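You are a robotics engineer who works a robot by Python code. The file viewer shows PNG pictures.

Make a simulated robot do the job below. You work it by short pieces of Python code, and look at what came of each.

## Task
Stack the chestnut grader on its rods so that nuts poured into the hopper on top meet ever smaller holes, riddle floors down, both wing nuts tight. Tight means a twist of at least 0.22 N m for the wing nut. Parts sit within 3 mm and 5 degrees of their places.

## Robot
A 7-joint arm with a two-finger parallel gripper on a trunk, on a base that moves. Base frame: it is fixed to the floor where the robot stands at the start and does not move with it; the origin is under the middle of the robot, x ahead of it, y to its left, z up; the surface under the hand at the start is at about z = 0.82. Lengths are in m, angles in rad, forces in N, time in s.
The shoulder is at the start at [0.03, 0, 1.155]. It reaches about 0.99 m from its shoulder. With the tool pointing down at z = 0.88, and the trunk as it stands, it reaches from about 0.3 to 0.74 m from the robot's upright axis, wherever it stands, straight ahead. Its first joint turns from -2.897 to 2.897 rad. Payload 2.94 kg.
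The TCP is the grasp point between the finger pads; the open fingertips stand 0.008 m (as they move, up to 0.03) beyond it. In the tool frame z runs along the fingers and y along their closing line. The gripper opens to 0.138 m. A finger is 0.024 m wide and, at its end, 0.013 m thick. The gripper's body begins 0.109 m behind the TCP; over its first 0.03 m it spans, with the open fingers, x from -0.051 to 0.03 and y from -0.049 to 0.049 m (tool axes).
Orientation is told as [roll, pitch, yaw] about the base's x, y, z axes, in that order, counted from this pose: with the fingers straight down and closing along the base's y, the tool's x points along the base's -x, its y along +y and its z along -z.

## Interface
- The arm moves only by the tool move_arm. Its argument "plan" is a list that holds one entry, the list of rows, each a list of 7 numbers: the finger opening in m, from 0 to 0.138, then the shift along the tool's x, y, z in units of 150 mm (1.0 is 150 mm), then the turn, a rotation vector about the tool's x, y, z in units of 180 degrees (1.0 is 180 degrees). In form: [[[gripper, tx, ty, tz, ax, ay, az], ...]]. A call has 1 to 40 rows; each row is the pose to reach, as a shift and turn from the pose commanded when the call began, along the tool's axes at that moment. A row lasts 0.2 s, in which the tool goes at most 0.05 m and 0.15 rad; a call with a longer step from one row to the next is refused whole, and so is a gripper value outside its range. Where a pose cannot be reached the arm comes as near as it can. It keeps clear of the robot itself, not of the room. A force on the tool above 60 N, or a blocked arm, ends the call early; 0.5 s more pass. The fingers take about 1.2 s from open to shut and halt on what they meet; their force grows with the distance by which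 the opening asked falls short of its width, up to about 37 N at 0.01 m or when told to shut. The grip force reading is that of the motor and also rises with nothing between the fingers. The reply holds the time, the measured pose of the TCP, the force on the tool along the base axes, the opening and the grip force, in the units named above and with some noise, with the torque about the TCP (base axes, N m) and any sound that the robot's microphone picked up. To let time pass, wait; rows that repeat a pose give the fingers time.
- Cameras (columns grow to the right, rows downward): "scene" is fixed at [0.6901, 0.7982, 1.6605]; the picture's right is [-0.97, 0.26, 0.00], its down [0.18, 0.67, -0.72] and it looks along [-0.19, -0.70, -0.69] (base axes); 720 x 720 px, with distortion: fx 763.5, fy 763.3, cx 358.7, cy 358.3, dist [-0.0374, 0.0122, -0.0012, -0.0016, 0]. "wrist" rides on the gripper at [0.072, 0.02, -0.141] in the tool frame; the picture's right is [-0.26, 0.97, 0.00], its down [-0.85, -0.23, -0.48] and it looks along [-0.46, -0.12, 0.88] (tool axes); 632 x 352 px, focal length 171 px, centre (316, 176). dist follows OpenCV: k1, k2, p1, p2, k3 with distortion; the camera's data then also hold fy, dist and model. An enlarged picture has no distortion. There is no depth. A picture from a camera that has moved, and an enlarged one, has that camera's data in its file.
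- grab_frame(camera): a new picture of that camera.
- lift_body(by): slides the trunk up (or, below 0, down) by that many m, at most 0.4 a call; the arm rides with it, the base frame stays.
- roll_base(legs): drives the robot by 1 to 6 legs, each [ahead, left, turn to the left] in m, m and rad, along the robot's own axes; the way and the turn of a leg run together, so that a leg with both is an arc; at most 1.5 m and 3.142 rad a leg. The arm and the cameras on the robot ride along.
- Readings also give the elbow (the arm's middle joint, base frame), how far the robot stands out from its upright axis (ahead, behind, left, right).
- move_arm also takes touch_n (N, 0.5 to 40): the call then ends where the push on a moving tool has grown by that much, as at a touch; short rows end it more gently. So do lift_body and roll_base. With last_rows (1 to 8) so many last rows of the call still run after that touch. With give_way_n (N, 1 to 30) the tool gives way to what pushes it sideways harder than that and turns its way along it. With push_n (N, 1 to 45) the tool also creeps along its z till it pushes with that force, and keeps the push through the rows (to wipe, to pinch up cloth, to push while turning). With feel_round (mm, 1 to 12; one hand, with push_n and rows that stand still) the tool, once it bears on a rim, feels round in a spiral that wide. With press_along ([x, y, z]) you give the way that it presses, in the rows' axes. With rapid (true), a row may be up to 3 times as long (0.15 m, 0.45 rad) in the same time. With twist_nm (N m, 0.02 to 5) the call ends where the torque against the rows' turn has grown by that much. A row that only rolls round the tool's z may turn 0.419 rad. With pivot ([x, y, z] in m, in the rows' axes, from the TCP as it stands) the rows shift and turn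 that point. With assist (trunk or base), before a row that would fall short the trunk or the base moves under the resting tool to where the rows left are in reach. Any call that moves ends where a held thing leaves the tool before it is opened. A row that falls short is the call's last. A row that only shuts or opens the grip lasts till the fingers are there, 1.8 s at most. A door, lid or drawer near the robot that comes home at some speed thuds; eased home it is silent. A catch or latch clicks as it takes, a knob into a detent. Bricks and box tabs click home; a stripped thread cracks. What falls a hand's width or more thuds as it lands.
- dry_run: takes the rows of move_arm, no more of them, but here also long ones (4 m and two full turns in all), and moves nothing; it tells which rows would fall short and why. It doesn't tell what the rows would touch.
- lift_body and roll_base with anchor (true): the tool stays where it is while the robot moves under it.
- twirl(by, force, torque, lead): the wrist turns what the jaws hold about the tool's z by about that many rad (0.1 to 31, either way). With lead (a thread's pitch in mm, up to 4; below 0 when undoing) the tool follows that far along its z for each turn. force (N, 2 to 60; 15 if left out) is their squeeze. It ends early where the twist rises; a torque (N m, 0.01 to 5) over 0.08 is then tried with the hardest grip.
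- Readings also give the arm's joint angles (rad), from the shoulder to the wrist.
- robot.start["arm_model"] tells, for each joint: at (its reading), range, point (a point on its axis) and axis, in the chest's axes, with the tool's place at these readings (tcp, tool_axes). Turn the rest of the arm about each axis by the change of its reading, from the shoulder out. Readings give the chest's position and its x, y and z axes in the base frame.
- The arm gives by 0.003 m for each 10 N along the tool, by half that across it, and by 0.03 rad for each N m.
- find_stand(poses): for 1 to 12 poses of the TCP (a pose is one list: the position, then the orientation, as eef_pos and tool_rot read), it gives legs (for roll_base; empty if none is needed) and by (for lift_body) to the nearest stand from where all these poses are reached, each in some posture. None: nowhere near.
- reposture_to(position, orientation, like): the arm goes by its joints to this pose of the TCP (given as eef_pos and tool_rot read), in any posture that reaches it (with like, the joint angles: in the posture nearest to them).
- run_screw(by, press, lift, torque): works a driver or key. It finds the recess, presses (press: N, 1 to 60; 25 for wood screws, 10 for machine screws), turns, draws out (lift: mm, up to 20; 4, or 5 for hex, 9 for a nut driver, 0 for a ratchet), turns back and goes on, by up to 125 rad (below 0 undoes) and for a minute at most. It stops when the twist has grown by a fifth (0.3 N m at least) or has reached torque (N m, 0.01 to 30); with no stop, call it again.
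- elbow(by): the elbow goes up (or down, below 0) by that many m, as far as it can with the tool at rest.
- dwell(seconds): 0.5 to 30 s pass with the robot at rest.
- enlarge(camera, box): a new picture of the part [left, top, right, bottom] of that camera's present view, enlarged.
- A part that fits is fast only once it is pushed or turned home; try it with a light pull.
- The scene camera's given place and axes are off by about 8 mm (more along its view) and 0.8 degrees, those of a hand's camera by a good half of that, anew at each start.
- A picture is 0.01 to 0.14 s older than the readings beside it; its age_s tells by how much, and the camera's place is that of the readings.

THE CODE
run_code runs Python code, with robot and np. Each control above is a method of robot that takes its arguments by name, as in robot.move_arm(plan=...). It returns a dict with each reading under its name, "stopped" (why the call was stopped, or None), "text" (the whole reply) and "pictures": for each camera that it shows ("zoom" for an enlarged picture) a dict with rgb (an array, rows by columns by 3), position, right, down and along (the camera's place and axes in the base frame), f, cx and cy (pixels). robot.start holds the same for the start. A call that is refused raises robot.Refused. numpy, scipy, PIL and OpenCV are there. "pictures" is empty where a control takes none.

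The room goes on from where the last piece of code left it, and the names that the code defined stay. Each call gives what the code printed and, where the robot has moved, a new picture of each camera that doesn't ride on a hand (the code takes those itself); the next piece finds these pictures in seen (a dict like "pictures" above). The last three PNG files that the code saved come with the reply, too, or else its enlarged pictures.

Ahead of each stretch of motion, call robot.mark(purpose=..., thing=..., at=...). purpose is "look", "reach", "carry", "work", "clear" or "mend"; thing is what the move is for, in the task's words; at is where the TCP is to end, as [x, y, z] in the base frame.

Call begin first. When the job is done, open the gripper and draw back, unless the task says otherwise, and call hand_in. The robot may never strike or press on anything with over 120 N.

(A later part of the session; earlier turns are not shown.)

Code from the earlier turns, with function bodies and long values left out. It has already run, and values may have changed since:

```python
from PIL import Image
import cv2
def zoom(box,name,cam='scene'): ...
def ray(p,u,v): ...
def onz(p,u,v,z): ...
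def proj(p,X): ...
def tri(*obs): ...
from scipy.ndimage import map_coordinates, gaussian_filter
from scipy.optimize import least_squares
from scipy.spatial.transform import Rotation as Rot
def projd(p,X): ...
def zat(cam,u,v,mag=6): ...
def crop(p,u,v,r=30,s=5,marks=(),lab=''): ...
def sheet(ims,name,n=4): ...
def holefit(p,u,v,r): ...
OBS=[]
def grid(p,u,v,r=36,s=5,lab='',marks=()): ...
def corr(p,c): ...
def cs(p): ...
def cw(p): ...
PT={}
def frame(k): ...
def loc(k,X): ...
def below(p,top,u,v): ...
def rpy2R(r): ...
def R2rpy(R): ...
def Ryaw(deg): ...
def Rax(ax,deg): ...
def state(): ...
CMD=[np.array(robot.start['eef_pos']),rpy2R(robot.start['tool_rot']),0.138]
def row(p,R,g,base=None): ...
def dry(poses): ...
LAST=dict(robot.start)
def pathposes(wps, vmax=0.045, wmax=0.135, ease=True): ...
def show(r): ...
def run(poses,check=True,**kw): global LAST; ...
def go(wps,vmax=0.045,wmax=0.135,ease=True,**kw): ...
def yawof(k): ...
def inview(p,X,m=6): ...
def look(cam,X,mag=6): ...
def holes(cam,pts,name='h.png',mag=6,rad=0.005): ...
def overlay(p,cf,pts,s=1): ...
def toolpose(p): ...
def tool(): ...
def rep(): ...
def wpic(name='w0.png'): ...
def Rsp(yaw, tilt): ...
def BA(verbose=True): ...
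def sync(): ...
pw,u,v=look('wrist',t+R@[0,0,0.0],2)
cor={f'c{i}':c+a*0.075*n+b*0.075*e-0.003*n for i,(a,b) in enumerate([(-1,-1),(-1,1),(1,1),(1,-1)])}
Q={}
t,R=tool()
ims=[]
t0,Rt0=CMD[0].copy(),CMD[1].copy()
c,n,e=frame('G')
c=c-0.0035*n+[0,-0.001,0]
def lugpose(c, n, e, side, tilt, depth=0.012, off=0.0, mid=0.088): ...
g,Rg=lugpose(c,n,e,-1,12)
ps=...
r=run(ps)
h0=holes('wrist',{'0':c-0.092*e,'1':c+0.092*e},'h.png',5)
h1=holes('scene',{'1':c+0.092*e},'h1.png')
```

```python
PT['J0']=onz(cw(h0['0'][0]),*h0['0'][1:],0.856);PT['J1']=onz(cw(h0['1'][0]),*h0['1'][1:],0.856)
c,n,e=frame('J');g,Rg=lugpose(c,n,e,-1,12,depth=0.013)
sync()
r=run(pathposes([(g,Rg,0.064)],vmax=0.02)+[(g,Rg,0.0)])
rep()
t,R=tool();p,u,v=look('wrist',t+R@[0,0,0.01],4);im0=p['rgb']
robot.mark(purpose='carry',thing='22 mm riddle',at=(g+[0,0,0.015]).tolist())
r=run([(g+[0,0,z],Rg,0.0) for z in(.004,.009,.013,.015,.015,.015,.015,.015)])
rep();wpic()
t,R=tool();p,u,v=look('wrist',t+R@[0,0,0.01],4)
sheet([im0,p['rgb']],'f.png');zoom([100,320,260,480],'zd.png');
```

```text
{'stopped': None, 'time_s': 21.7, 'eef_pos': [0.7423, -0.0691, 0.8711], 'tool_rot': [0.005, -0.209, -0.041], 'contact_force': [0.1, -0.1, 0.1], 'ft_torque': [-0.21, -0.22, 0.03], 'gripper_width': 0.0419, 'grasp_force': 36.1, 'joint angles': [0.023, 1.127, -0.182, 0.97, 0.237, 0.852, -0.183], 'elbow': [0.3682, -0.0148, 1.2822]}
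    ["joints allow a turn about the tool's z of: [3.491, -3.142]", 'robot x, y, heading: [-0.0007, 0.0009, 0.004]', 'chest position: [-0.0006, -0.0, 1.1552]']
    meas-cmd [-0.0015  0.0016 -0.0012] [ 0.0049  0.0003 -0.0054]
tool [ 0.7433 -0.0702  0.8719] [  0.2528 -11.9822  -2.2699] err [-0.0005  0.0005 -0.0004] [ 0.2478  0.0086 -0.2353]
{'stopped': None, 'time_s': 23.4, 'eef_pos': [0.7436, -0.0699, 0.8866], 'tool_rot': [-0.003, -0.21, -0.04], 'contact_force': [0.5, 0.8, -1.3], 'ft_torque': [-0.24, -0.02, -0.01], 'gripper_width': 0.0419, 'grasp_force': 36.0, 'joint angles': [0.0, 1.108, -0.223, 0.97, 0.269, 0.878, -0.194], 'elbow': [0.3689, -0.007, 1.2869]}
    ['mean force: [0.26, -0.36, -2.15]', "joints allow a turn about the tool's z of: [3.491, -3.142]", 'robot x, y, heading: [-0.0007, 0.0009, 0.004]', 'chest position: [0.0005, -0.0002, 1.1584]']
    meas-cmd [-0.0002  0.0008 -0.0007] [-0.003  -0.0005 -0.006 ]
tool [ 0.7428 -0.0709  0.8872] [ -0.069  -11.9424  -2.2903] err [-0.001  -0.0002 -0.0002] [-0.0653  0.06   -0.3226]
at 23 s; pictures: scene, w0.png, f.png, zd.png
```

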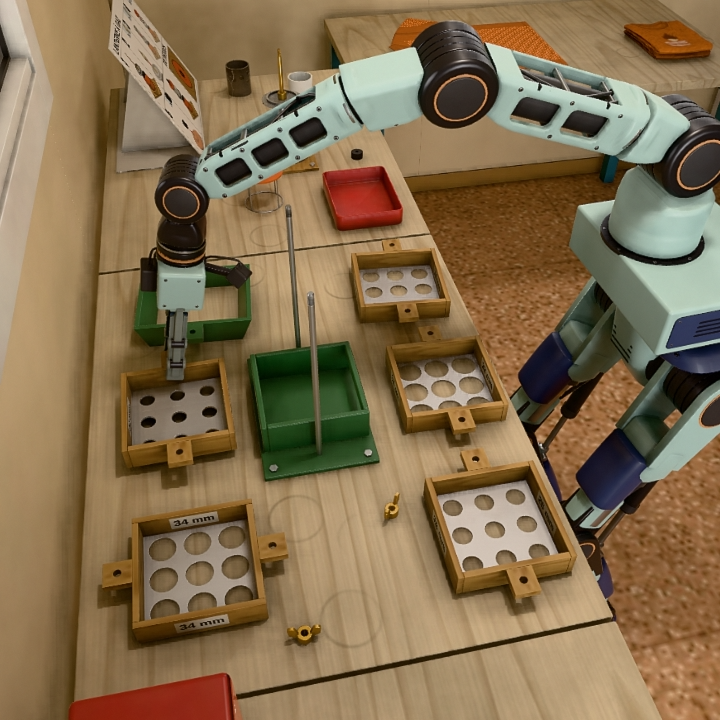

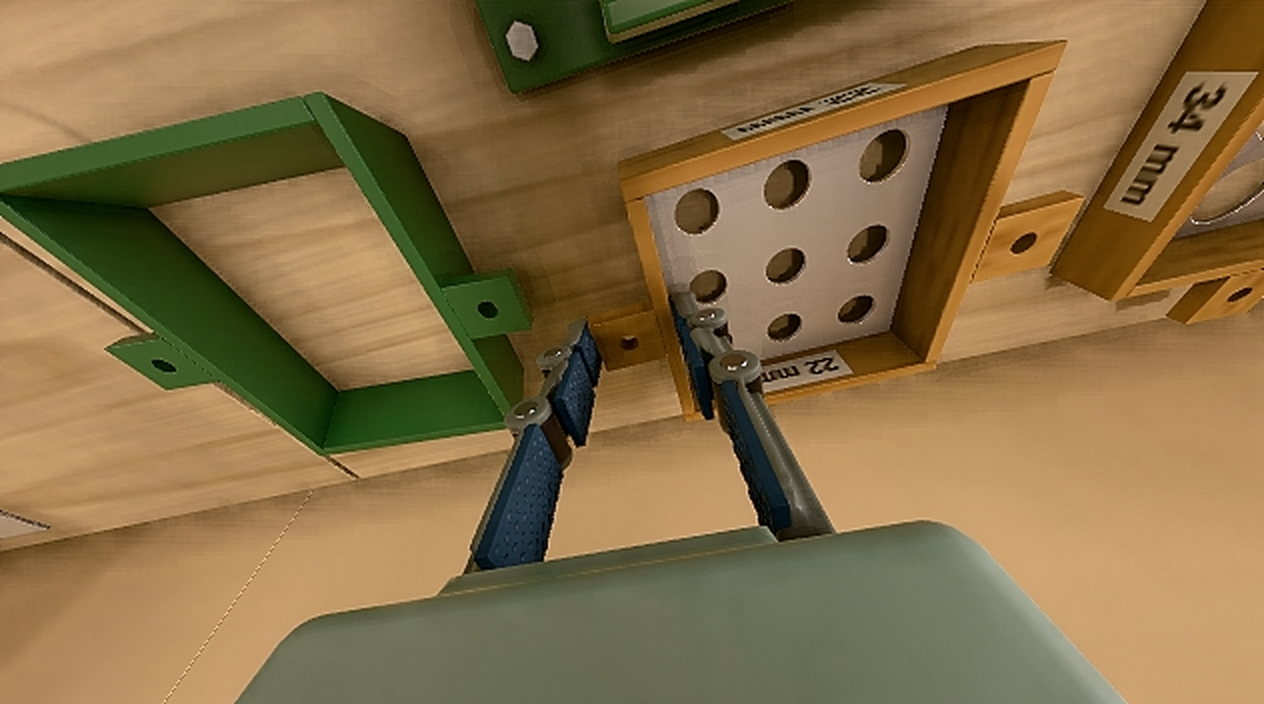

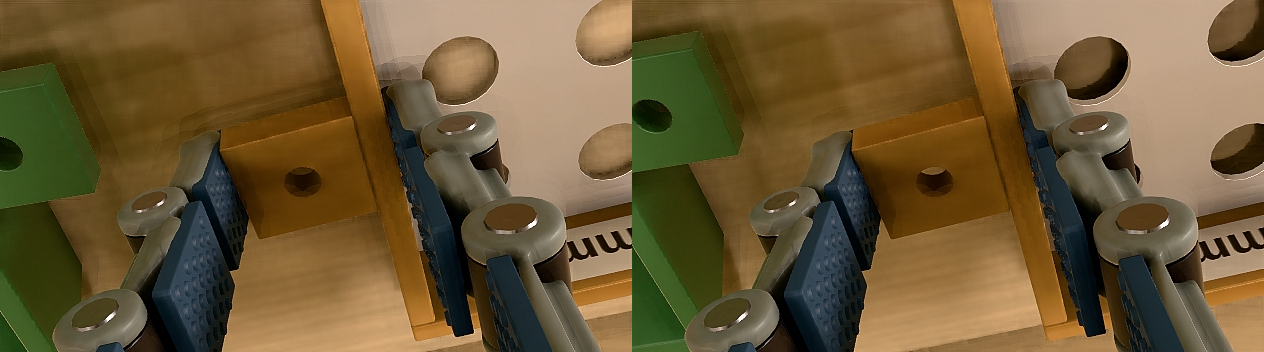

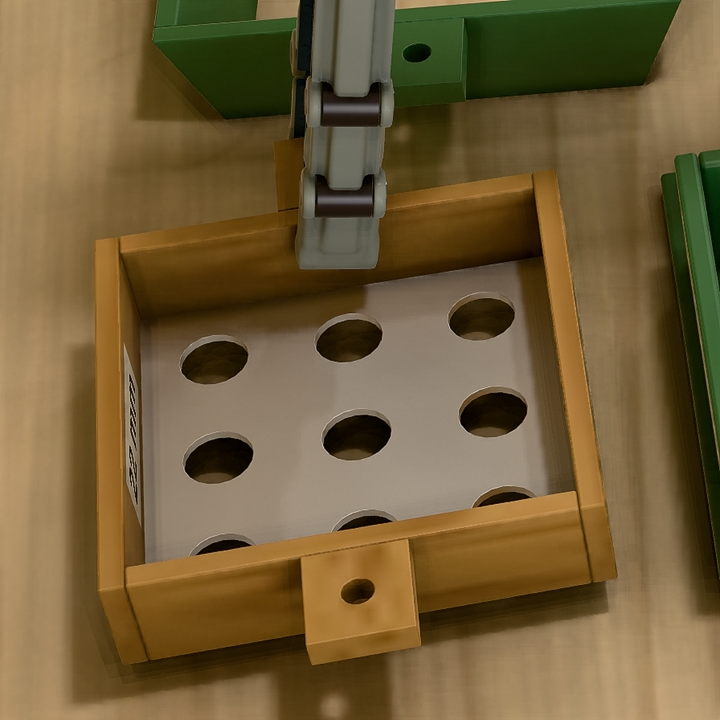

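```python
t,R=tool()
h0=holes('wrist',{'0':PT['J0']+[0,0,.015],'1':PT['J1']+[0,0,.015]},'h.png',5);h1=holes('scene',{'1':PT['J1']+[0,0,.015]},'h1.png')
X1,err=tri((cw(h0['1'][0]),*h0['1'][1:]),(cs(h1['1'][0]),*h1['1'][1:]));print('far hole',X1,err)
o,d=ray(cw(h0['0'][0]),*h0['0'][1:]);X0=o+d*(PT['J0'][2]+0.0153-o[2])/d[2];print('near',X0,np.linalg.norm(X1-X0))
ps,u2,v2=look('scene',t+R@[0.01,0,-0.15],4)
pts=[t+R@[x,0.0,z] for x in(-.07,-.06,-.05,-.04,-.03,0,.03,.072,.1) for z in(-.109,-.14,-.18,-.22,-.272)]
Image.fromarray(overlay(ps,cs,pts)).save('f.png')
AM=robot.start['arm_model']
def fk(q,chest):
    Pn=[np.array(a) for a in AM['point']]+[np.array(AM['tcp'])];A=[np.array(a) for a in AM['axis']];T=np.array(AM['tool_axes']).T
    for i in range(7):
        Rr=Rot.from_rotvec(A[i]/np.linalg.norm(A[i])*(q[i]-AM['at'][i])).as_matrix()
        for j in range(i+1,8): Pn[j]=Pn[i]+Rr@(Pn[j]-Pn[i])
        for j in range(i+1,7): A[j]=Rr@A[j]
        T=Rr@T
    return [a+chest for a in Pn],T,A
def ik(p,R,q0=None,chest=None):
    q0=np.array(LAST['joint angles']) if q0 is None else q0;chest=np.array(LAST['chest position']) if chest is None else chest
    def f(q):
        Pn,T,_=fk(q,chest);return np.r_[(Pn[7]-p)*100,Rot.from_matrix(T@R.T).as_rotvec()*30,(q-q0)*0.02,q[2]*0.03]
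    s=least_squares(f,q0,bounds=np.array(AM['range']).T);return s.x,np.linalg.norm(s.fun[:3])/100
def segd(a,b,c,d):
    s=np.linspace(0,1,40)[:,None];A=a+(b-a)*s;B=c+(d-c)*s
    return np.linalg.norm(A[:,None]-B[None],axis=2).min()
def clearance(p,R):
    q,err=ik(p,R);Pn,T,A=fk(q,np.array(LAST['chest position']));out={}
    for k in('R0','R1'):
        a,b=PT[k],PT[k]-[0,0,.28]
        out[k]=np.round([segd(Pn[4],Pn[5],a,b),segd(Pn[5],p+R@[0,0,-.14],a,b),segd(p+R@[.085,.02,-.15],p+R@[.085,.02,-.15],a,b)],3)
    print(np.round(q,2),round(err,4),'forearm/wrist/camera axis distances',out)
print(fk(LAST['joint angles'],np.array(LAST['chest position']))[0][7],t)
for dx,dy in[(0,0),(.035,.035),(.04,.04)]:
    gg,RR=lugpose(c+[dx,dy,0],n,e,-1,25,0.013,0.003);print(gg);clearance(gg,RR)
clearance(g,Rg)
```

```text
0 pred [315.6 175.6] fit [314.1 178. ]
1 pred [316.3 175.2] fit [313.2 173.7]
1 pred [359.6 361. ] fit [363.1 363.3]
far hole [0.7559 0.109  0.8703] [np.float64(0.0003182537508248476), np.float64(0.0003182537508248275)]
near [ 0.7502 -0.0754  0.8713] 0.18458334774466698
[ 0.7436 -0.07    0.8891] [ 0.7428 -0.0709  0.8872]
[ 0.7344 -0.0704  0.8702]
[ 0.06  0.97 -0.08  1.36  0.25  0.38 -0.27] 0.0 forearm/wrist/camera axis distances {'R0': array([0.043, 0.06 , 0.036]), 'R1': array([0.19 , 0.199, 0.173])}
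[ 0.7694 -0.0354  0.8702]
[-0.02  1.05 -0.12  1.19  0.22  0.47 -0.16] 0.0 forearm/wrist/camera axis distances {'R0': array([0.069, 0.098, 0.084]), 'R1': array([0.16 , 0.178, 0.149])}
[ 0.7744 -0.0304  0.8702]
[-0.03  1.07 -0.12  1.16  0.21  0.48 -0.14] 0.0 forearm/wrist/camera axis distances {'R0': array([0.073, 0.104, 0.091]), 'R1': array([0.156, 0.177, 0.146])}
[ 0.05  1.13 -0.12  0.97  0.16  0.85 -0.15] 0.0 forearm/wrist/camera axis distances {'R0': array([0.084, 0.129, 0.07 ]), 'R1': array([0.197, 0.228, 0.183])}
at 23 s; pictures: h.png, h1.png, f.png
```

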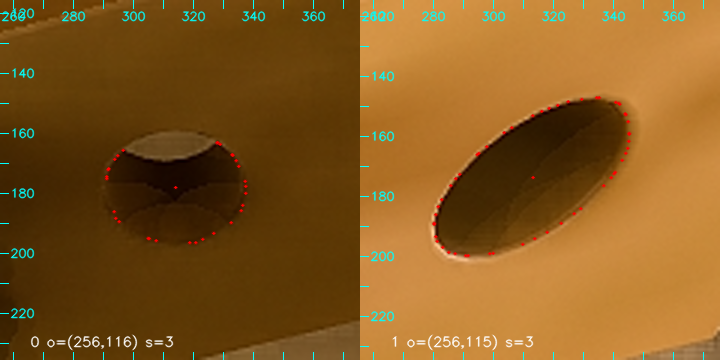

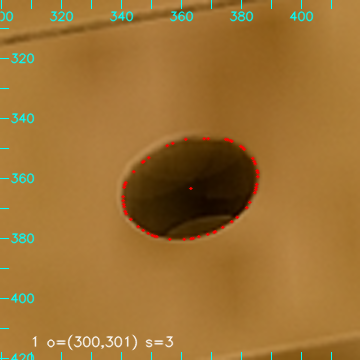

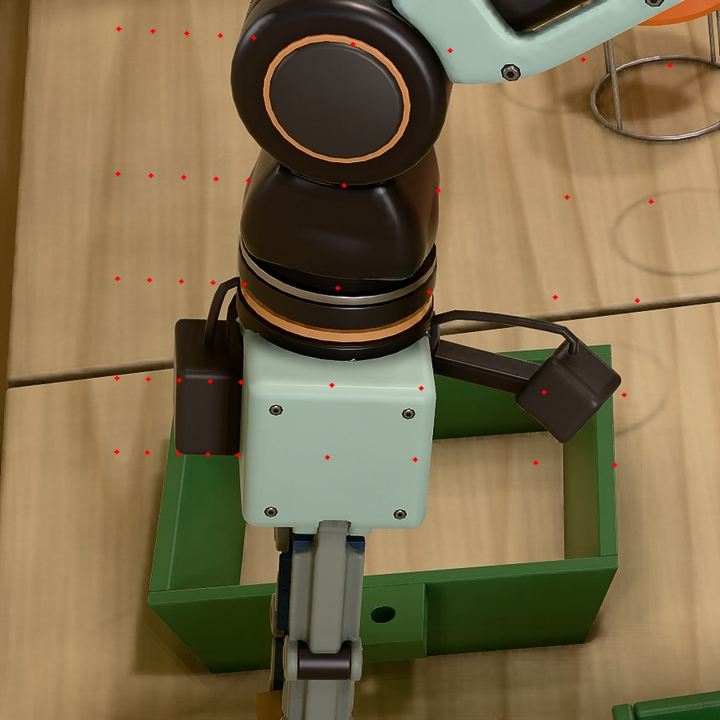

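```python
sync();t0=CMD[0].copy();R1_=CMD[1].copy()
sh=np.array([0.035,0.035,0])
g2,Rg2=lugpose(c+sh,n,e,-1,24.5,0.013,0.002)
robot.mark(purpose='mend',thing='22 mm riddle',at=g2.tolist())
dn=t0+sh+[0,0,-0.0152]
ps=pathposes([(t0+sh*0.85,R1_,0),(t0+sh+[0,0,-0.008],R1_,0),(dn,R1_,0)],vmax=0.014)
r=run(ps+[(dn,R1_,0),(dn,R1_,0.058)])
r=run(pathposes([(g2,Rg2,0.058)],wmax=0.08))
rep();wpic()
h0=holes('wrist',{'0':PT['J0']+sh,'1':PT['J1']+sh},'h.png',5)
for k in h0: print(onz(cw(h0[k][0]),*h0[k][1:],0.856),PT['J'+k]+sh)
```

```text
{'stopped': None, 'time_s': 25.3, 'eef_pos': [0.779, -0.0348, 0.8725], 'tool_rot': [-0.004, -0.21, -0.04], 'contact_force': [0.1, -0.1, -0.5], 'ft_torque': [-0.02, 0.02, -0.02], 'gripper_width': 0.0584, 'grasp_force': 0.5, 'joint angles': [-0.03, 1.274, -0.234, 0.675, 0.257, 1.002, -0.094], 'elbow': [0.3854, 0.003, 1.2331]}
    ['mean force: [-0.19, 0.23, -0.64]', "joints allow a turn about the tool's z of: [3.316, -3.142]", 'robot x, y, heading: [-0.0007, 0.0009, 0.004]', 'chest position: [0.0003, -0.0002, 1.1585]']
    meas-cmd [0.0012 0.0011 0.0005] [-0.0028 -0.0015 -0.0006]
{'stopped': None, 'time_s': 26.5, 'eef_pos': [0.7709, -0.0343, 0.8698], 'tool_rot': [0.001, -0.431, -0.031], 'contact_force': [0.0, 0.2, -0.1], 'ft_torque': [0.01, 0.04, -0.01], 'gripper_width': 0.0581, 'grasp_force': 0.1, 'joint angles': [-0.044, 1.061, -0.171, 1.175, 0.302, 0.494, -0.213], 'elbow': [0.3601, 0.0068, 1.3041]}
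    ["joints allow a turn about the tool's z of: [3.665, -3.491]", 'robot x, y, heading: [-0.0007, 0.0009, 0.004]', 'chest position: [0.0003, -0.0001, 1.1584]']
    meas-cmd [ 0.0003  0.0012 -0.0005] [ 0.0008 -0.0034  0.004 ]
tool [ 0.7704 -0.0346  0.8699] [  0.1541 -24.7805  -1.8273] err [-0.0002  0.0009 -0.0004] [ 0.1306 -0.285   0.219 ]
0 pred [314.8 176.8] fit [316.8 171.5]
1 pred [315.2 177.2] fit [318.1 169.4]
[ 0.7834 -0.0391  0.856 ] [ 0.7849 -0.04    0.856 ]
[0.7892 0.1434 0.856 ] [0.7913 0.144  0.856 ]
at 27 s; pictures: scene, w0.png, h.png
```

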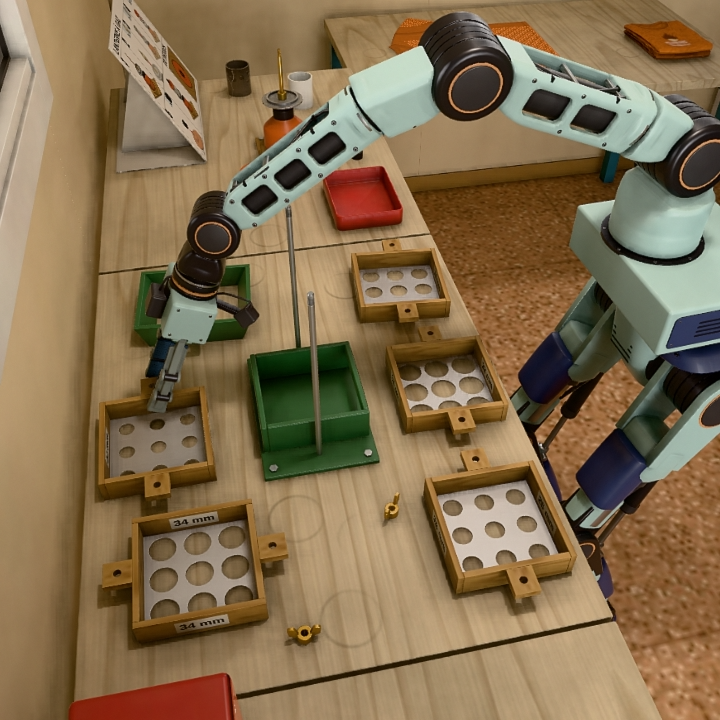

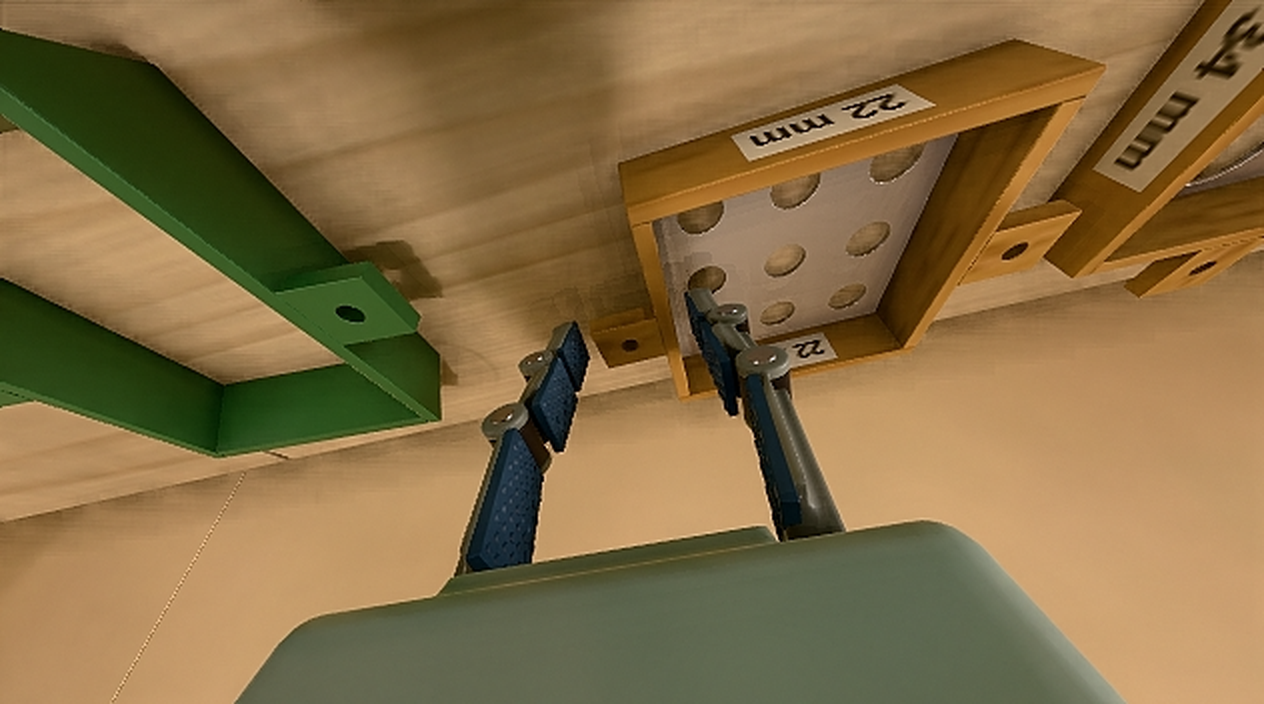

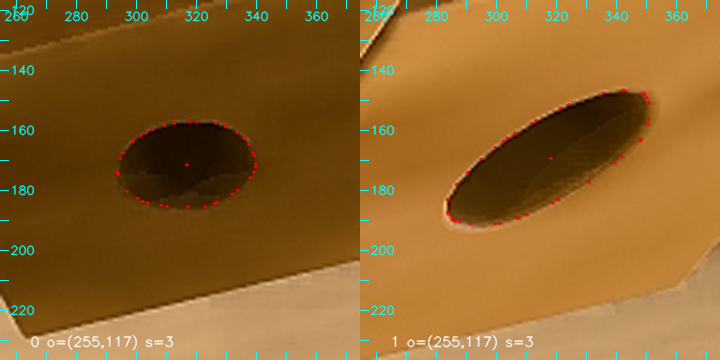

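```python
g=CMD[0].copy();Rg=CMD[1].copy()
robot.mark(purpose='reach',thing='22 mm riddle',at=g.tolist())
r=run([(g,Rg,0.0)])
tg,Rtg=tool()
robot.mark(purpose='carry',thing='22 mm riddle',at=[0.547,-0.053,0.925])
r=run([(g+[0,0,z],Rg,0.0) for z in(.005,.012,.018,.02,.02,.02)])
t,R=rep()
h0=holes('wrist',{'0':np.array([0.7834,-0.0391,0.876]),'1':np.array([0.7892,0.1434,0.876])},'h.png',5);h1=holes('scene',{'1':np.array([0.7892,0.1434,0.876])},'h1.png')
X1,err=tri((cw(h0['1'][0]),*h0['1'][1:]),(cs(h1['1'][0]),*h1['1'][1:]));print('far hole',X1,err)
X0=onz(cw(h0['0'][0]),*h0['0'][1:],0.856+t[2]-tg[2]);print('near',X0,np.linalg.norm(X1-X0))
print(R.T@(X0-t),R.T@(X1-t))
p,u,v=look('wrist',t+R@[0,0,0.01],4);Image.fromarray(p['rgb']).save('f.png')
```

```text
{'stopped': None, 'time_s': 27.6, 'eef_pos': [0.7708, -0.0344, 0.8696], 'tool_rot': [0.001, -0.431, -0.031], 'contact_force': [-1.4, -0.6, 0.0], 'ft_torque': [-0.23, -0.34, -0.06], 'gripper_width': 0.0419, 'grasp_force': 35.8, 'joint angles': [-0.042, 1.061, -0.171, 1.175, 0.302, 0.496, -0.215], 'elbow': [0.3601, 0.0068, 1.3041]}
    ['mean force: [-0.41, -0.09, 0.07]', "joints allow a turn about the tool's z of: [3.665, -3.491]", 'robot x, y, heading: [-0.0007, 0.0009, 0.004]', 'chest position: [0.0003, -0.0002, 1.1584]']
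    meas-cmd [ 0.0002  0.0011 -0.0007] [ 0.0008 -0.0034  0.004 ]
{'stopped': None, 'time_s': 28.9, 'eef_pos': [0.7704, -0.035, 0.8905], 'tool_rot': [-0.003, -0.431, -0.027], 'contact_force': [-0.2, -0.2, -1.5], 'ft_torque': [-0.2, 0.03, -0.02], 'gripper_width': 0.0419, 'grasp_force': 36.1, 'joint angles': [-0.052, 1.028, -0.185, 1.18, 0.291, 0.527, -0.202], 'elbow': [0.3534, 0.0103, 1.3166]}
    ['mean force: [-0.28, 0.28, -2.32]', "joints allow a turn about the tool's z of: [3.665, -3.491]", 'robot x, y, heading: [-0.0007, 0.0009, 0.004]', 'chest position: [0.0005, -0.0002, 1.1584]']
    meas-cmd [-0.0002  0.0005  0.0002] [-0.0028 -0.0033  0.0063]
tool [ 0.7709 -0.0351  0.8908] [ -0.2872 -24.5489  -1.6205] err [0.0003 0.0004 0.0005] [-0.2627 -0.0406  0.2423]
0 pred [316.3 176.6] fit [315.3 182.1]
1 pred [315.4 175.7] fit [310.7 177.5]
1 pred [359.8 360.2] fit [357.6 368.5]
far hole [0.7903 0.1443 0.8748] [np.float64(0.0004046356674253848), np.float64(0.0004046356674253411)]
near [ 0.7838 -0.0395  0.877 ] 0.18393337875646384
[-0.0062 -0.004   0.0179] [-0.0064  0.1799  0.0195]
at 29 s; pictures: scene, h.png, h1.png, f.png
```

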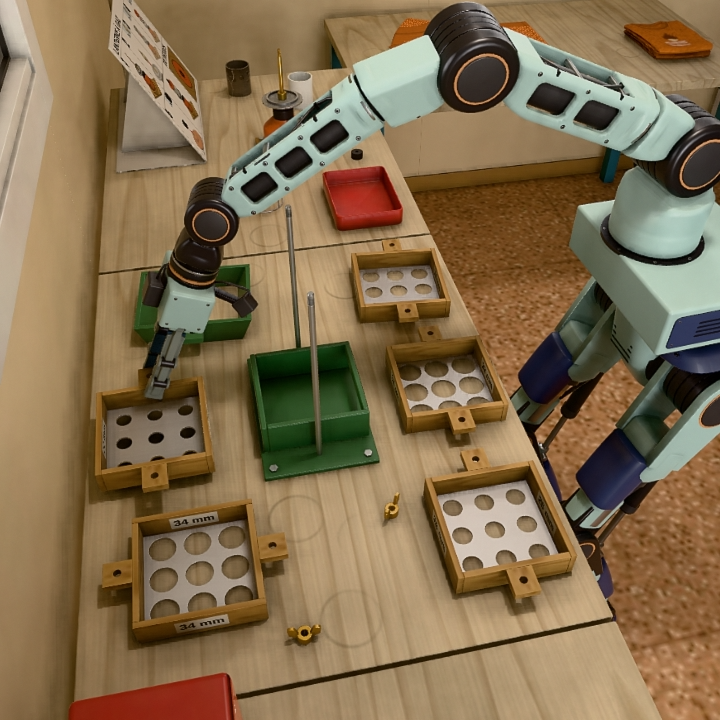

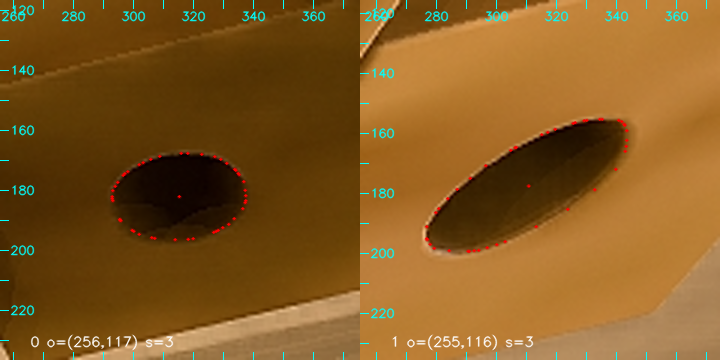

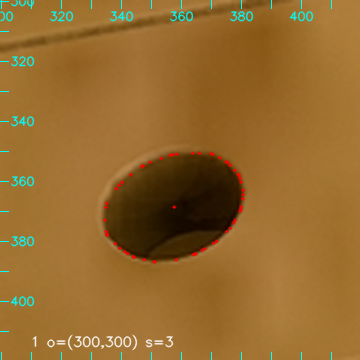

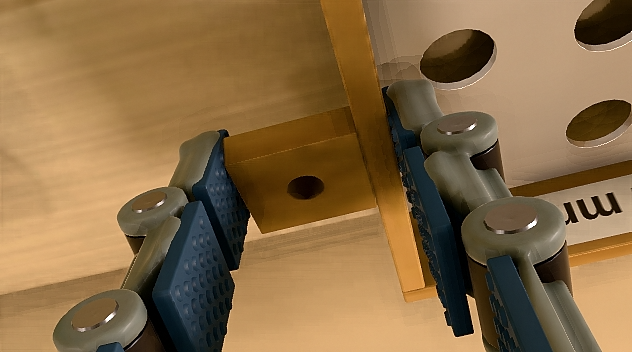

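```python
def basis(a,b,up):
    e=(b-a)/np.linalg.norm(b-a);n=np.cross(e,up);n/=np.linalg.norm(n);return np.c_[n,e,np.cross(n,e)]
HOLD={}
def sethold(X0,X1,t,R,up=np.array([0,0,1.])):
    HOLD.update(a=R.T@(X0-t),b=R.T@(X1-t),up=R.T@up)
def target(ztop,A=None,B=None):
    A=np.array(PT['R0'] if A is None else A);B=np.array(PT['R1'] if B is None else B);A[2]=B[2]=ztop
    Rr=basis(A,B,np.array([0,0,1.]))@basis(HOLD['a'],HOLD['b'],HOLD['up']).T
    return (A+B)/2-Rr@(HOLD['a']+HOLD['b'])/2,Rr
sethold(X0,X1,t,R)
ZT=PT['R0'][2]
hp,Rh=target(ZT+0.026);print(hp,np.degrees(R2rpy(Rh)))
sync();t0=CMD[0].copy()
wps=[(np.array([t0[0]-0.003,t0[1],1.03]),CMD[1].copy(),0),(np.array([0.74,-0.045,1.15]),Rh,0),(np.array([0.67,hp[1],1.178]),Rh,0),(np.array([hp[0]+0.025,hp[1],1.176]),Rh,0),(hp,Rh,0)]
ps=pathposes(wps,vmax=0.032)
for p_,R_,_ in ps[::3]: print(p_,end=' ');clearance(p_,R_)
r=run(ps);rep();wpic();zoom([220,140,400,320],'zd.png');
```

```text
[ 0.5478 -0.0532  1.1542] [  0.4718 -24.5517  -3.0065]
[ 0.7708 -0.0351  0.9073] [-0.02  1.   -0.13  1.18  0.19  0.54 -0.14] 0.0 forearm/wrist/camera axis distances {'R0': array([0.094, 0.109, 0.086]), 'R1': array([0.172, 0.184, 0.15 ])}
[ 0.7691 -0.0351  0.9977] [-0.02  0.87 -0.13  1.15  0.15  0.7  -0.11] 0.0 forearm/wrist/camera axis distances {'R0': array([0.162, 0.143, 0.084]), 'R1': array([0.218, 0.206, 0.149])}
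[ 0.7612 -0.0378  1.0875] [-0.01  0.76 -0.13  1.09  0.13  0.87 -0.08] 0.0 forearm/wrist/camera axis distances {'R0': array([0.237, 0.176, 0.107]), 'R1': array([0.281, 0.232, 0.166])}
[ 0.7215 -0.0484  1.1639] [ 0.    0.59 -0.12  1.15  0.11  0.97 -0.08] 0.0 forearm/wrist/camera axis distances {'R0': array([0.301, 0.205, 0.156]), 'R1': array([0.344, 0.264, 0.212])}
[ 0.6337 -0.0532  1.1778] [ 0.01  0.33 -0.11  1.53  0.09  0.87 -0.11] 0.0 forearm/wrist/camera axis distances {'R0': array([0.313, 0.191, 0.18 ]), 'R1': array([0.36 , 0.26 , 0.237])}
[ 0.5545 -0.0532  1.1624] [ 0.03  0.12 -0.1   1.84  0.07  0.75 -0.12] 0.0 forearm/wrist/camera axis distances {'R0': array([0.319, 0.187, 0.21 ]), 'R1': array([0.367, 0.26 , 0.264])}
{'stopped': None, 'time_s': 32.8, 'eef_pos': [0.5468, -0.0545, 1.1531], 'tool_rot': [0.02, -0.429, -0.057], 'contact_force': [-0.6, -1.4, -2.3], 'ft_torque': [-0.18, 0.02, -0.01], 'gripper_width': 0.0419, 'grasp_force': 35.4, 'joint angles': [-0.103, 0.113, -0.253, 1.878, 0.122, 0.731, -0.162], 'elbow': [0.1056, -0.0019, 1.513]}
    ["joints allow a turn about the tool's z of: [3.84, -2.793]", 'robot x, y, heading: [-0.0007, 0.0009, 0.004]', 'chest position: [0.0006, -0.0002, 1.1584]']
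    meas-cmd [-0.001  -0.0013 -0.0011] [ 0.0107 -0.0011  0.0004]
tool [ 0.5475 -0.0556  1.1523] [  1.1406 -24.664   -3.3366] err [-0.0003 -0.0024 -0.002 ] [ 0.601  -0.1457 -0.0517]
at 33 s; pictures: scene, w0.png, zd.png
```

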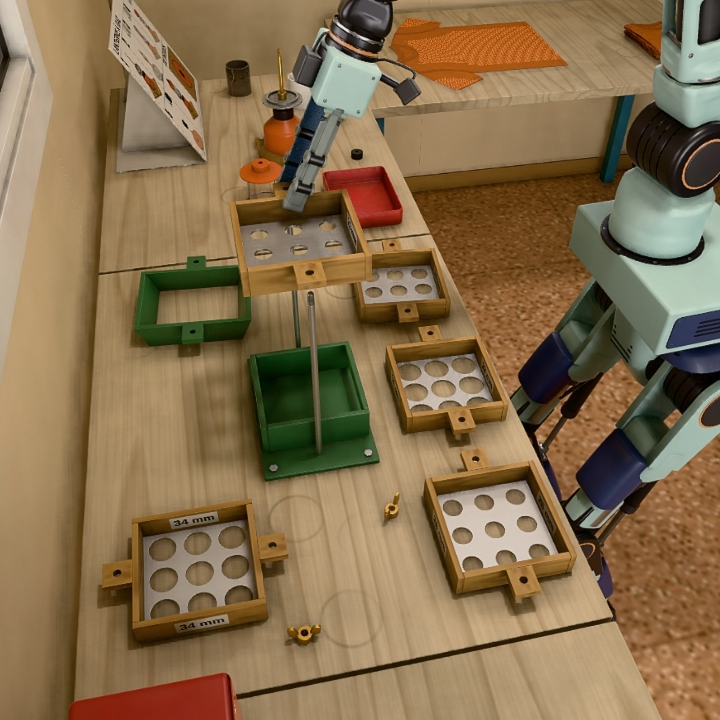

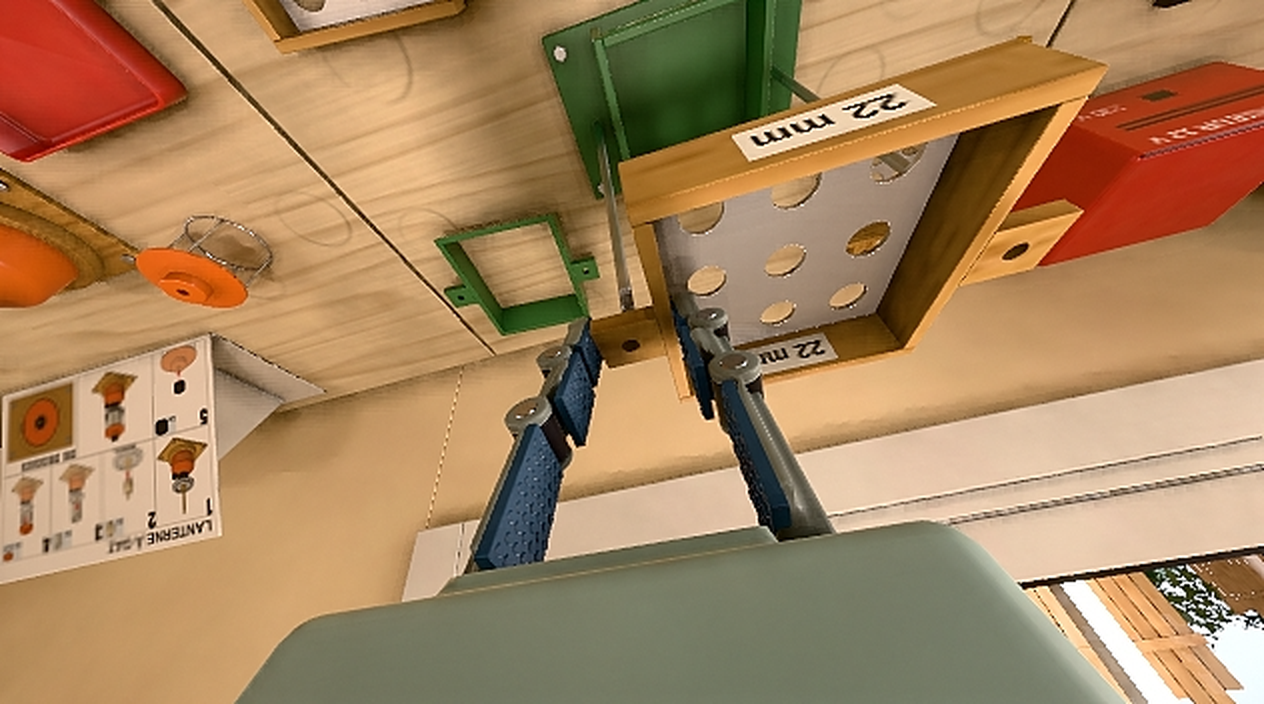

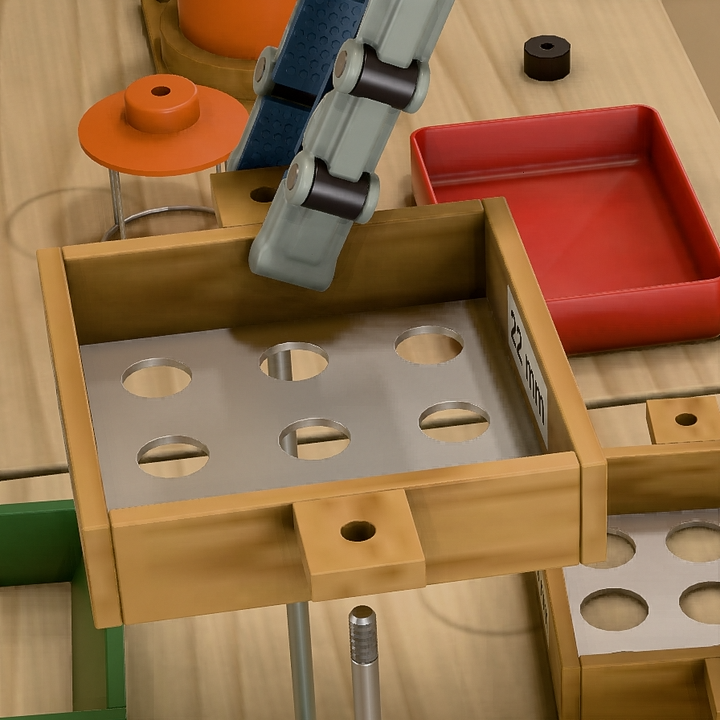

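```python
def held():
    t,R=tool();return t+R@HOLD['a'],t+R@HOLD['b']
X0,X1=held();print(X0,X1,PT['R0'],PT['R1'])
hw=holes('wrist',{'0':X0,'1':X1},'h.png',5);hs=holes('scene',{'0':X0,'1':X1},'h1.png')
def circ(p,cf,X,r,n=24):
    a=np.linspace(0,2*np.pi,n,endpoint=False);return proj(cf(p),X+np.c_[r*np.cos(a),r*np.sin(a),0*a])
ims=[];Q={}
for cam,k in(('wrist','R0'),('wrist','b0'),('wrist','H0'),('wrist','H1'),('scene','R1')):
    p,u,v=look(cam,PT[k]);Q[cam,k]=p;cf=cw if cam=='wrist' else cs
    ims.append(grid(p,u,v,r=45,s=4,lab=cam+k,marks=[(u,v)]+list(circ(p,cf,PT[k],0.00275 if k[0]=='R' else 0.005,12))))
sheet(ims,'w.png',3)
```

```text
[ 0.5604 -0.06    1.1385] [0.5705 0.1237 1.1405] [ 0.5606 -0.0578  1.1145] [0.5706 0.1261 1.1145]
0 pred [315.3 174.6] fit [315.  174.7]
1 pred [316.9 175.3] fit [315.3 177.4]
0 pred [357.7 363.2] fit [353.7 340.8]
1 pred [361.1 361.1] fit [363.3 358.2]
at 33 s; pictures: h.png, h1.png, w.png
```

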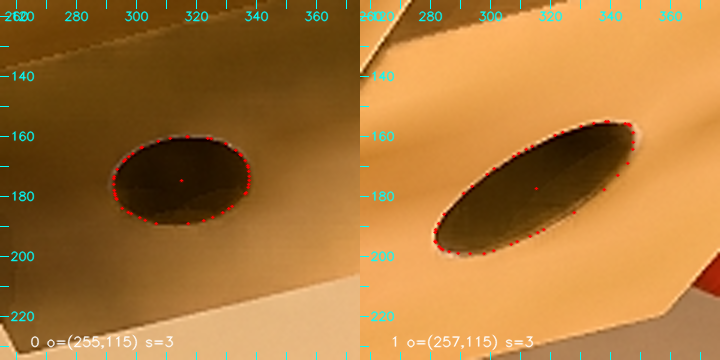

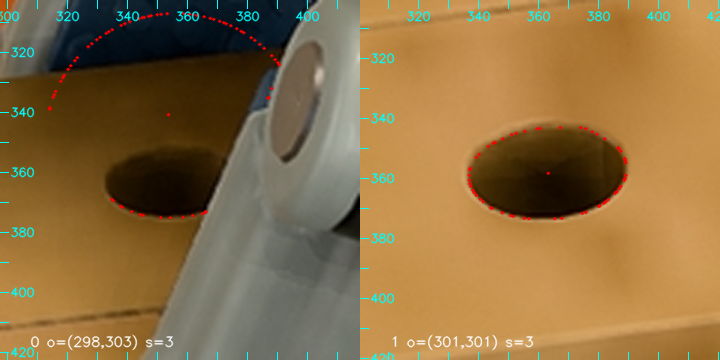

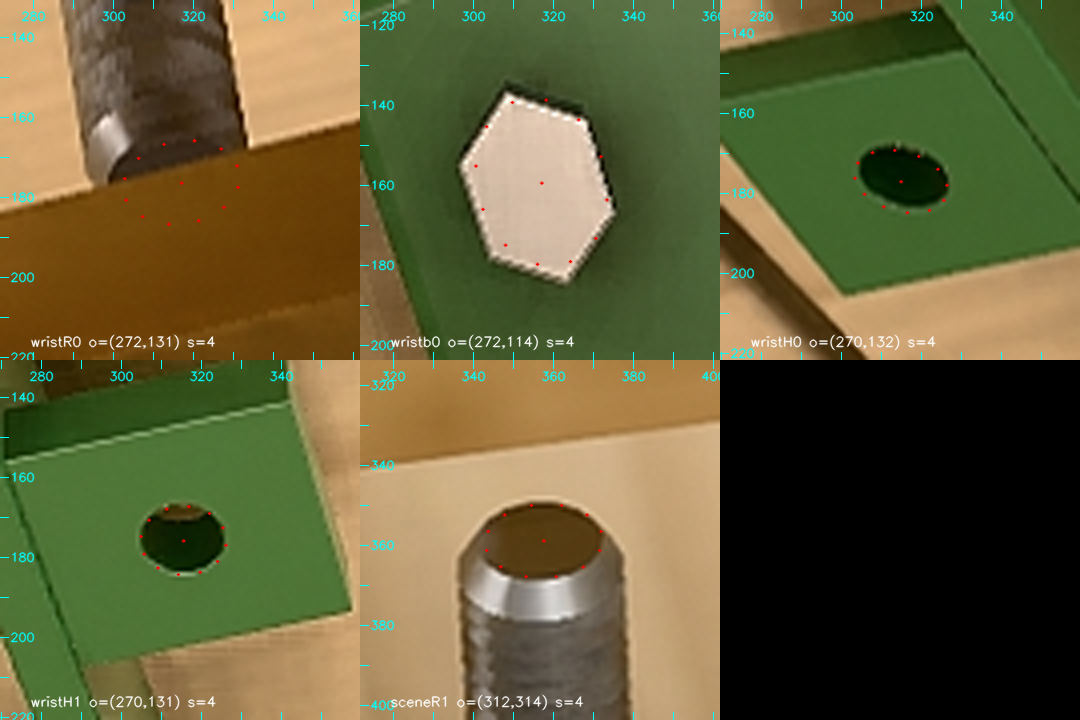

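```python
def gray(p): return gaussian_filter(np.log(p['rgb'].astype(float)@[.4,.5,.1]+15),0.8)
def circfit(p,cf,X,r=0.005,S=24):
    g=gray(p);c=proj(cf(p),X)[0]
    a=circ(p,cf,X,r,48);tn=np.roll(a,-1,0)-np.roll(a,1,0);nn=np.c_[tn[:,1],-tn[:,0]];nn/=np.linalg.norm(nn,axis=1)[:,None]
    if ((a-c)*nn).sum()<0: nn=-nn
    def score(D):
        o=a[None]+D[:,None]
        f=lambda q: map_coordinates(g,[q[...,1],q[...,0]],order=1,mode='nearest')
        d=f(o+1.5*nn)-f(o-1.5*nn);return np.tanh(d/0.25).mean(1)
    D=np.mgrid[-S:S+1,-S:S+1].reshape(2,-1).T.astype(float);b=D[np.argmax(score(D))]
    D=b+np.mgrid[-1:1.01:.2,-1:1.01:.2].reshape(2,-1).T;s=score(D);b=D[np.argmax(s)]
    return c+b,a+b,s.max()
def shaftfit(p,cf,Rtop,d0,d1,S=25):
    g=gray(p);P_=cf(p);zs=np.linspace(d0,d1,25);C=Rtop-np.outer(zs,[0,0,1])
    v=C-P_['position'];s=np.cross(v,[0,0,1]);s/=np.linalg.norm(s,axis=1)[:,None]
    f=lambda q: map_coordinates(g,[q[:,1],q[:,0]],order=1,mode='nearest')
    best=[]
    offs=np.arange(-.004,.004,.00005)
    for o in offs:
        sc=0
        for sg in(-1,1):
            a=proj(P_,C+s*(o+sg*.004));b=proj(P_,C+s*(o+sg*.0041));n_=(b-a)/np.linalg.norm(b-a,axis=1)[:,None]
            sc+=np.tanh(np.abs(f(a+1.2*n_)-f(a-1.2*n_))/0.3).mean()
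        best.append(sc)
    o=offs[np.argmax(best)]
    return o*s[0],np.r_[proj(P_,C[::3]+s[::3]*(o+.004)),proj(P_,C[::3]+s[::3]*(o-.004))],max(best)/2
def est(shaft=(0.016,0.04),rod='R0',usescene=('0','1'),usewrist=('0','1')):
    X=dict(zip('01',held()));rays={'0':[],'1':[]};ims=[]
    dv=np.zeros(3)
    if shaft:
        p,u,v=look('wrist',PT[rod]-[0,0,np.mean(shaft)],5);dv,mk,sc=shaftfit(p,cw,PT[rod],*shaft)
        ims.append(grid(p,u,v,r=60,s=3,lab='shaft',marks=mk));print('rod seen off by',dv,round(sc,2))
    for cam,cf,ks in(('wrist',cw,usewrist),('scene',cs,usescene)):
        for k in ks:
            p,u,v=look(cam,X[k],5 if cam=='wrist' else 6);c_,mk,sc=circfit(p,cf,X[k])
            o,d=ray(cf(p),*c_);rays[k].append((o-dv if cam=='wrist' else o,d))
            ims.append(grid(p,u,v,r=60,s=3,lab=cam+k+' %.2f'%sc,marks=list(mk[::2])+[c_]))
    def f(x):
        a,b=x[:3],x[3:];r=[[(np.linalg.norm(a-b)-.184)/.0001],(a-X['0'])/.003,(b-X['1'])/.003]
        for k,q in(('0',a),('1',b)):
            for o,d in rays[k]: r.append(np.cross(q-o,d)/.0003)
        return np.concatenate(r)
    s=least_squares(f,np.r_[X['0'],X['1']],x_scale=.001);a,b=s.x[:3],s.x[3:]
    print('holes',a,b,'cost %.1f'%s.cost,'\n hole-rod mm',(a-PT['R0'])*1000,(b-PT['R1'])*1000)
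    sheet(ims,'e.png',3);return a,b
a,b=est()
t,R=tool();HOLD['a'],HOLD['b']=R.T@(a-t),R.T@(b-t);print(HOLD)
sync();hp,Rh=target(ZT+0.0115);print(hp-t,np.degrees(Rot.from_matrix(Rh@R.T).as_rotvec()))
```

```text
rod seen off by [-0.0001 -0.0005  0.    ] 0.77
holes [ 0.561  -0.06    1.1383] [0.5703 0.1237 1.1409] cost 2.1 
 hole-rod mm [ 0.3369 -2.1946 23.8155] [-0.2248 -2.3896 26.3823]
{'a': array([-0.0066, -0.004 ,  0.0183]), 'b': array([-0.0065,  0.18  ,  0.0191]), 'up': array([-0.4155, -0.0046, -0.9096])}
[-0.0003  0.0025 -0.0123] [-0.7962  0.1598 -0.1706]
at 33 s; pictures: e.png
```

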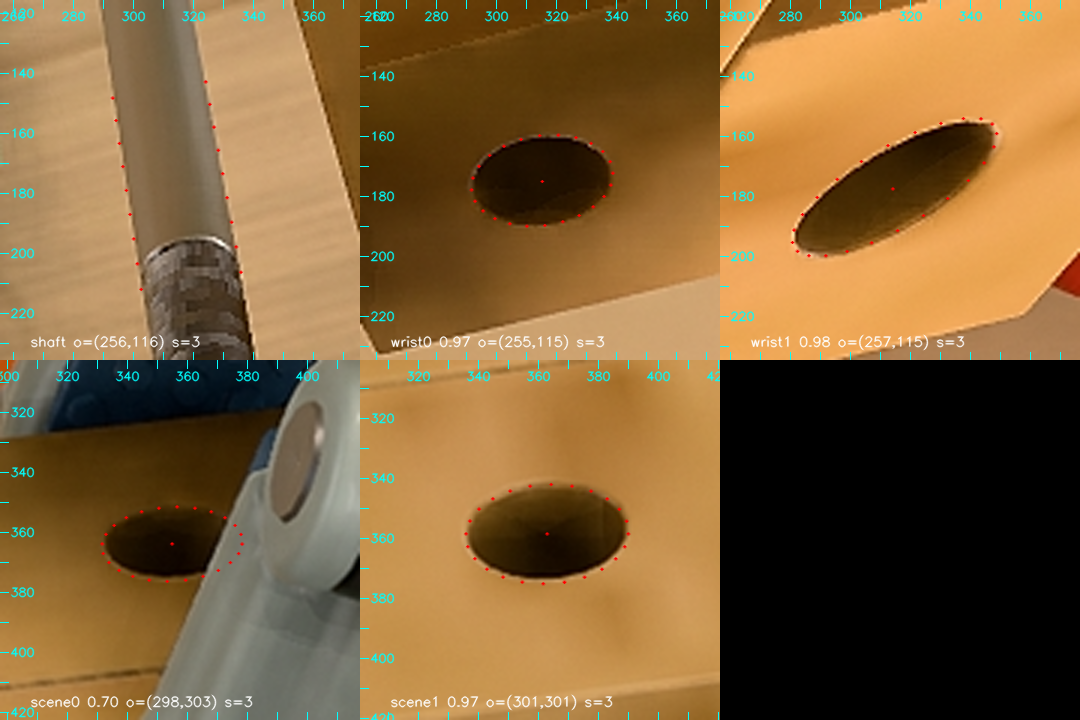

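```python
r=go([(hp,Rh,0)],vmax=0.005,ease=False)
rep();a,b=est(shaft=(0.022,0.045))
```

```text
{'stopped': None, 'time_s': 33.8, 'eef_pos': [0.5471, -0.051, 1.1414], 'tool_rot': [0.004, -0.428, -0.052], 'contact_force': [1.2, 0.9, -2.8], 'ft_torque': [-0.21, 0.05, 0.0], 'gripper_width': 0.0419, 'grasp_force': 35.4, 'joint angles': [-0.115, 0.124, -0.25, 1.899, 0.099, 0.698, -0.136], 'elbow': [0.1048, 0.002, 1.5099]}
    ["joints allow a turn about the tool's z of: [3.84, -2.967]", 'robot x, y, heading: [-0.0007, 0.0009, 0.004]', 'chest position: [0.0004, -0.0002, 1.1584]']
    meas-cmd [-0.0001  0.0021  0.0015] [-0.0004  0.0005  0.0026]
tool [ 0.5475 -0.052   1.1412] [  0.165  -24.5331  -3.0532] err [0.0003 0.0011 0.0012] [-0.0821  0.0208  0.0478]
rod seen off by [ 0.  0. -0.] 0.76
holes [ 0.5609 -0.0568  1.1266] [0.5706 0.1269 1.1266] cost 4.4 
 hole-rod mm [ 0.3002  0.9604 12.135 ] [ 0.0666  0.778  12.0898]
at 34 s; pictures: scene, e.png
```

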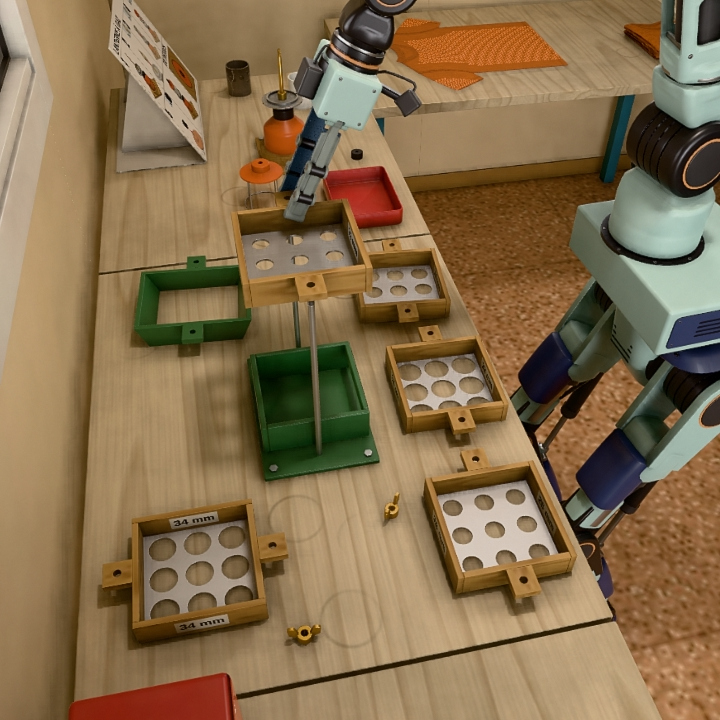

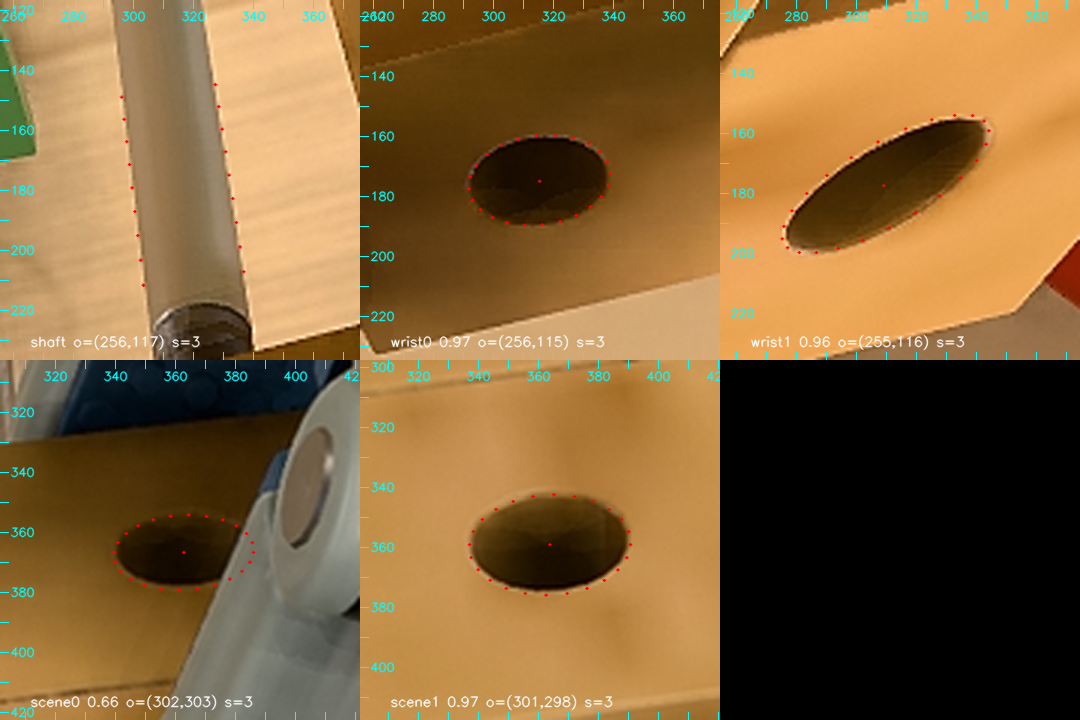

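```python
sync();t0=CMD[0].copy();Rh=CMD[1].copy()
r=run([(t0+[-0.0002,-0.0006,-z],Rh,0) for z in(.002,.005,.009,.014,.019,.024,.029)],touch_n=3.0)
rep();zoom([220,160,400,340],'zd.png');wpic();print(held())
```

```text
{'stopped': None, 'time_s': 35.7, 'eef_pos': [0.5464, -0.0537, 1.1137], 'tool_rot': [0.004, -0.428, -0.052], 'contact_force': [-0.5, 0.1, -2.9], 'ft_torque': [-0.21, 0.05, 0.0], 'gripper_width': 0.0419, 'grasp_force': 35.8, 'joint angles': [-0.105, 0.155, -0.244, 1.951, 0.124, 0.618, -0.162], 'elbow': [0.1194, -0.0022, 1.5051]}
    ["joints allow a turn about the tool's z of: [4.014, -2.967]", 'robot x, y, heading: [-0.0007, 0.0009, 0.004]', 'chest position: [0.0004, -0.0002, 1.1584]']
    meas-cmd [-0.0009 -0.0011  0.0015] [0.001  0.0001 0.0018]
tool [ 0.547  -0.0538  1.1115] [  0.241  -24.5725  -3.0521] err [-0.0003 -0.0012 -0.0006] [ 0.0669 -0.0431  0.0328]
(array([ 0.5605, -0.0584,  1.0976]), array([0.5701, 0.1253, 1.0976]))
at 36 s; pictures: scene, zd.png, w0.png
```

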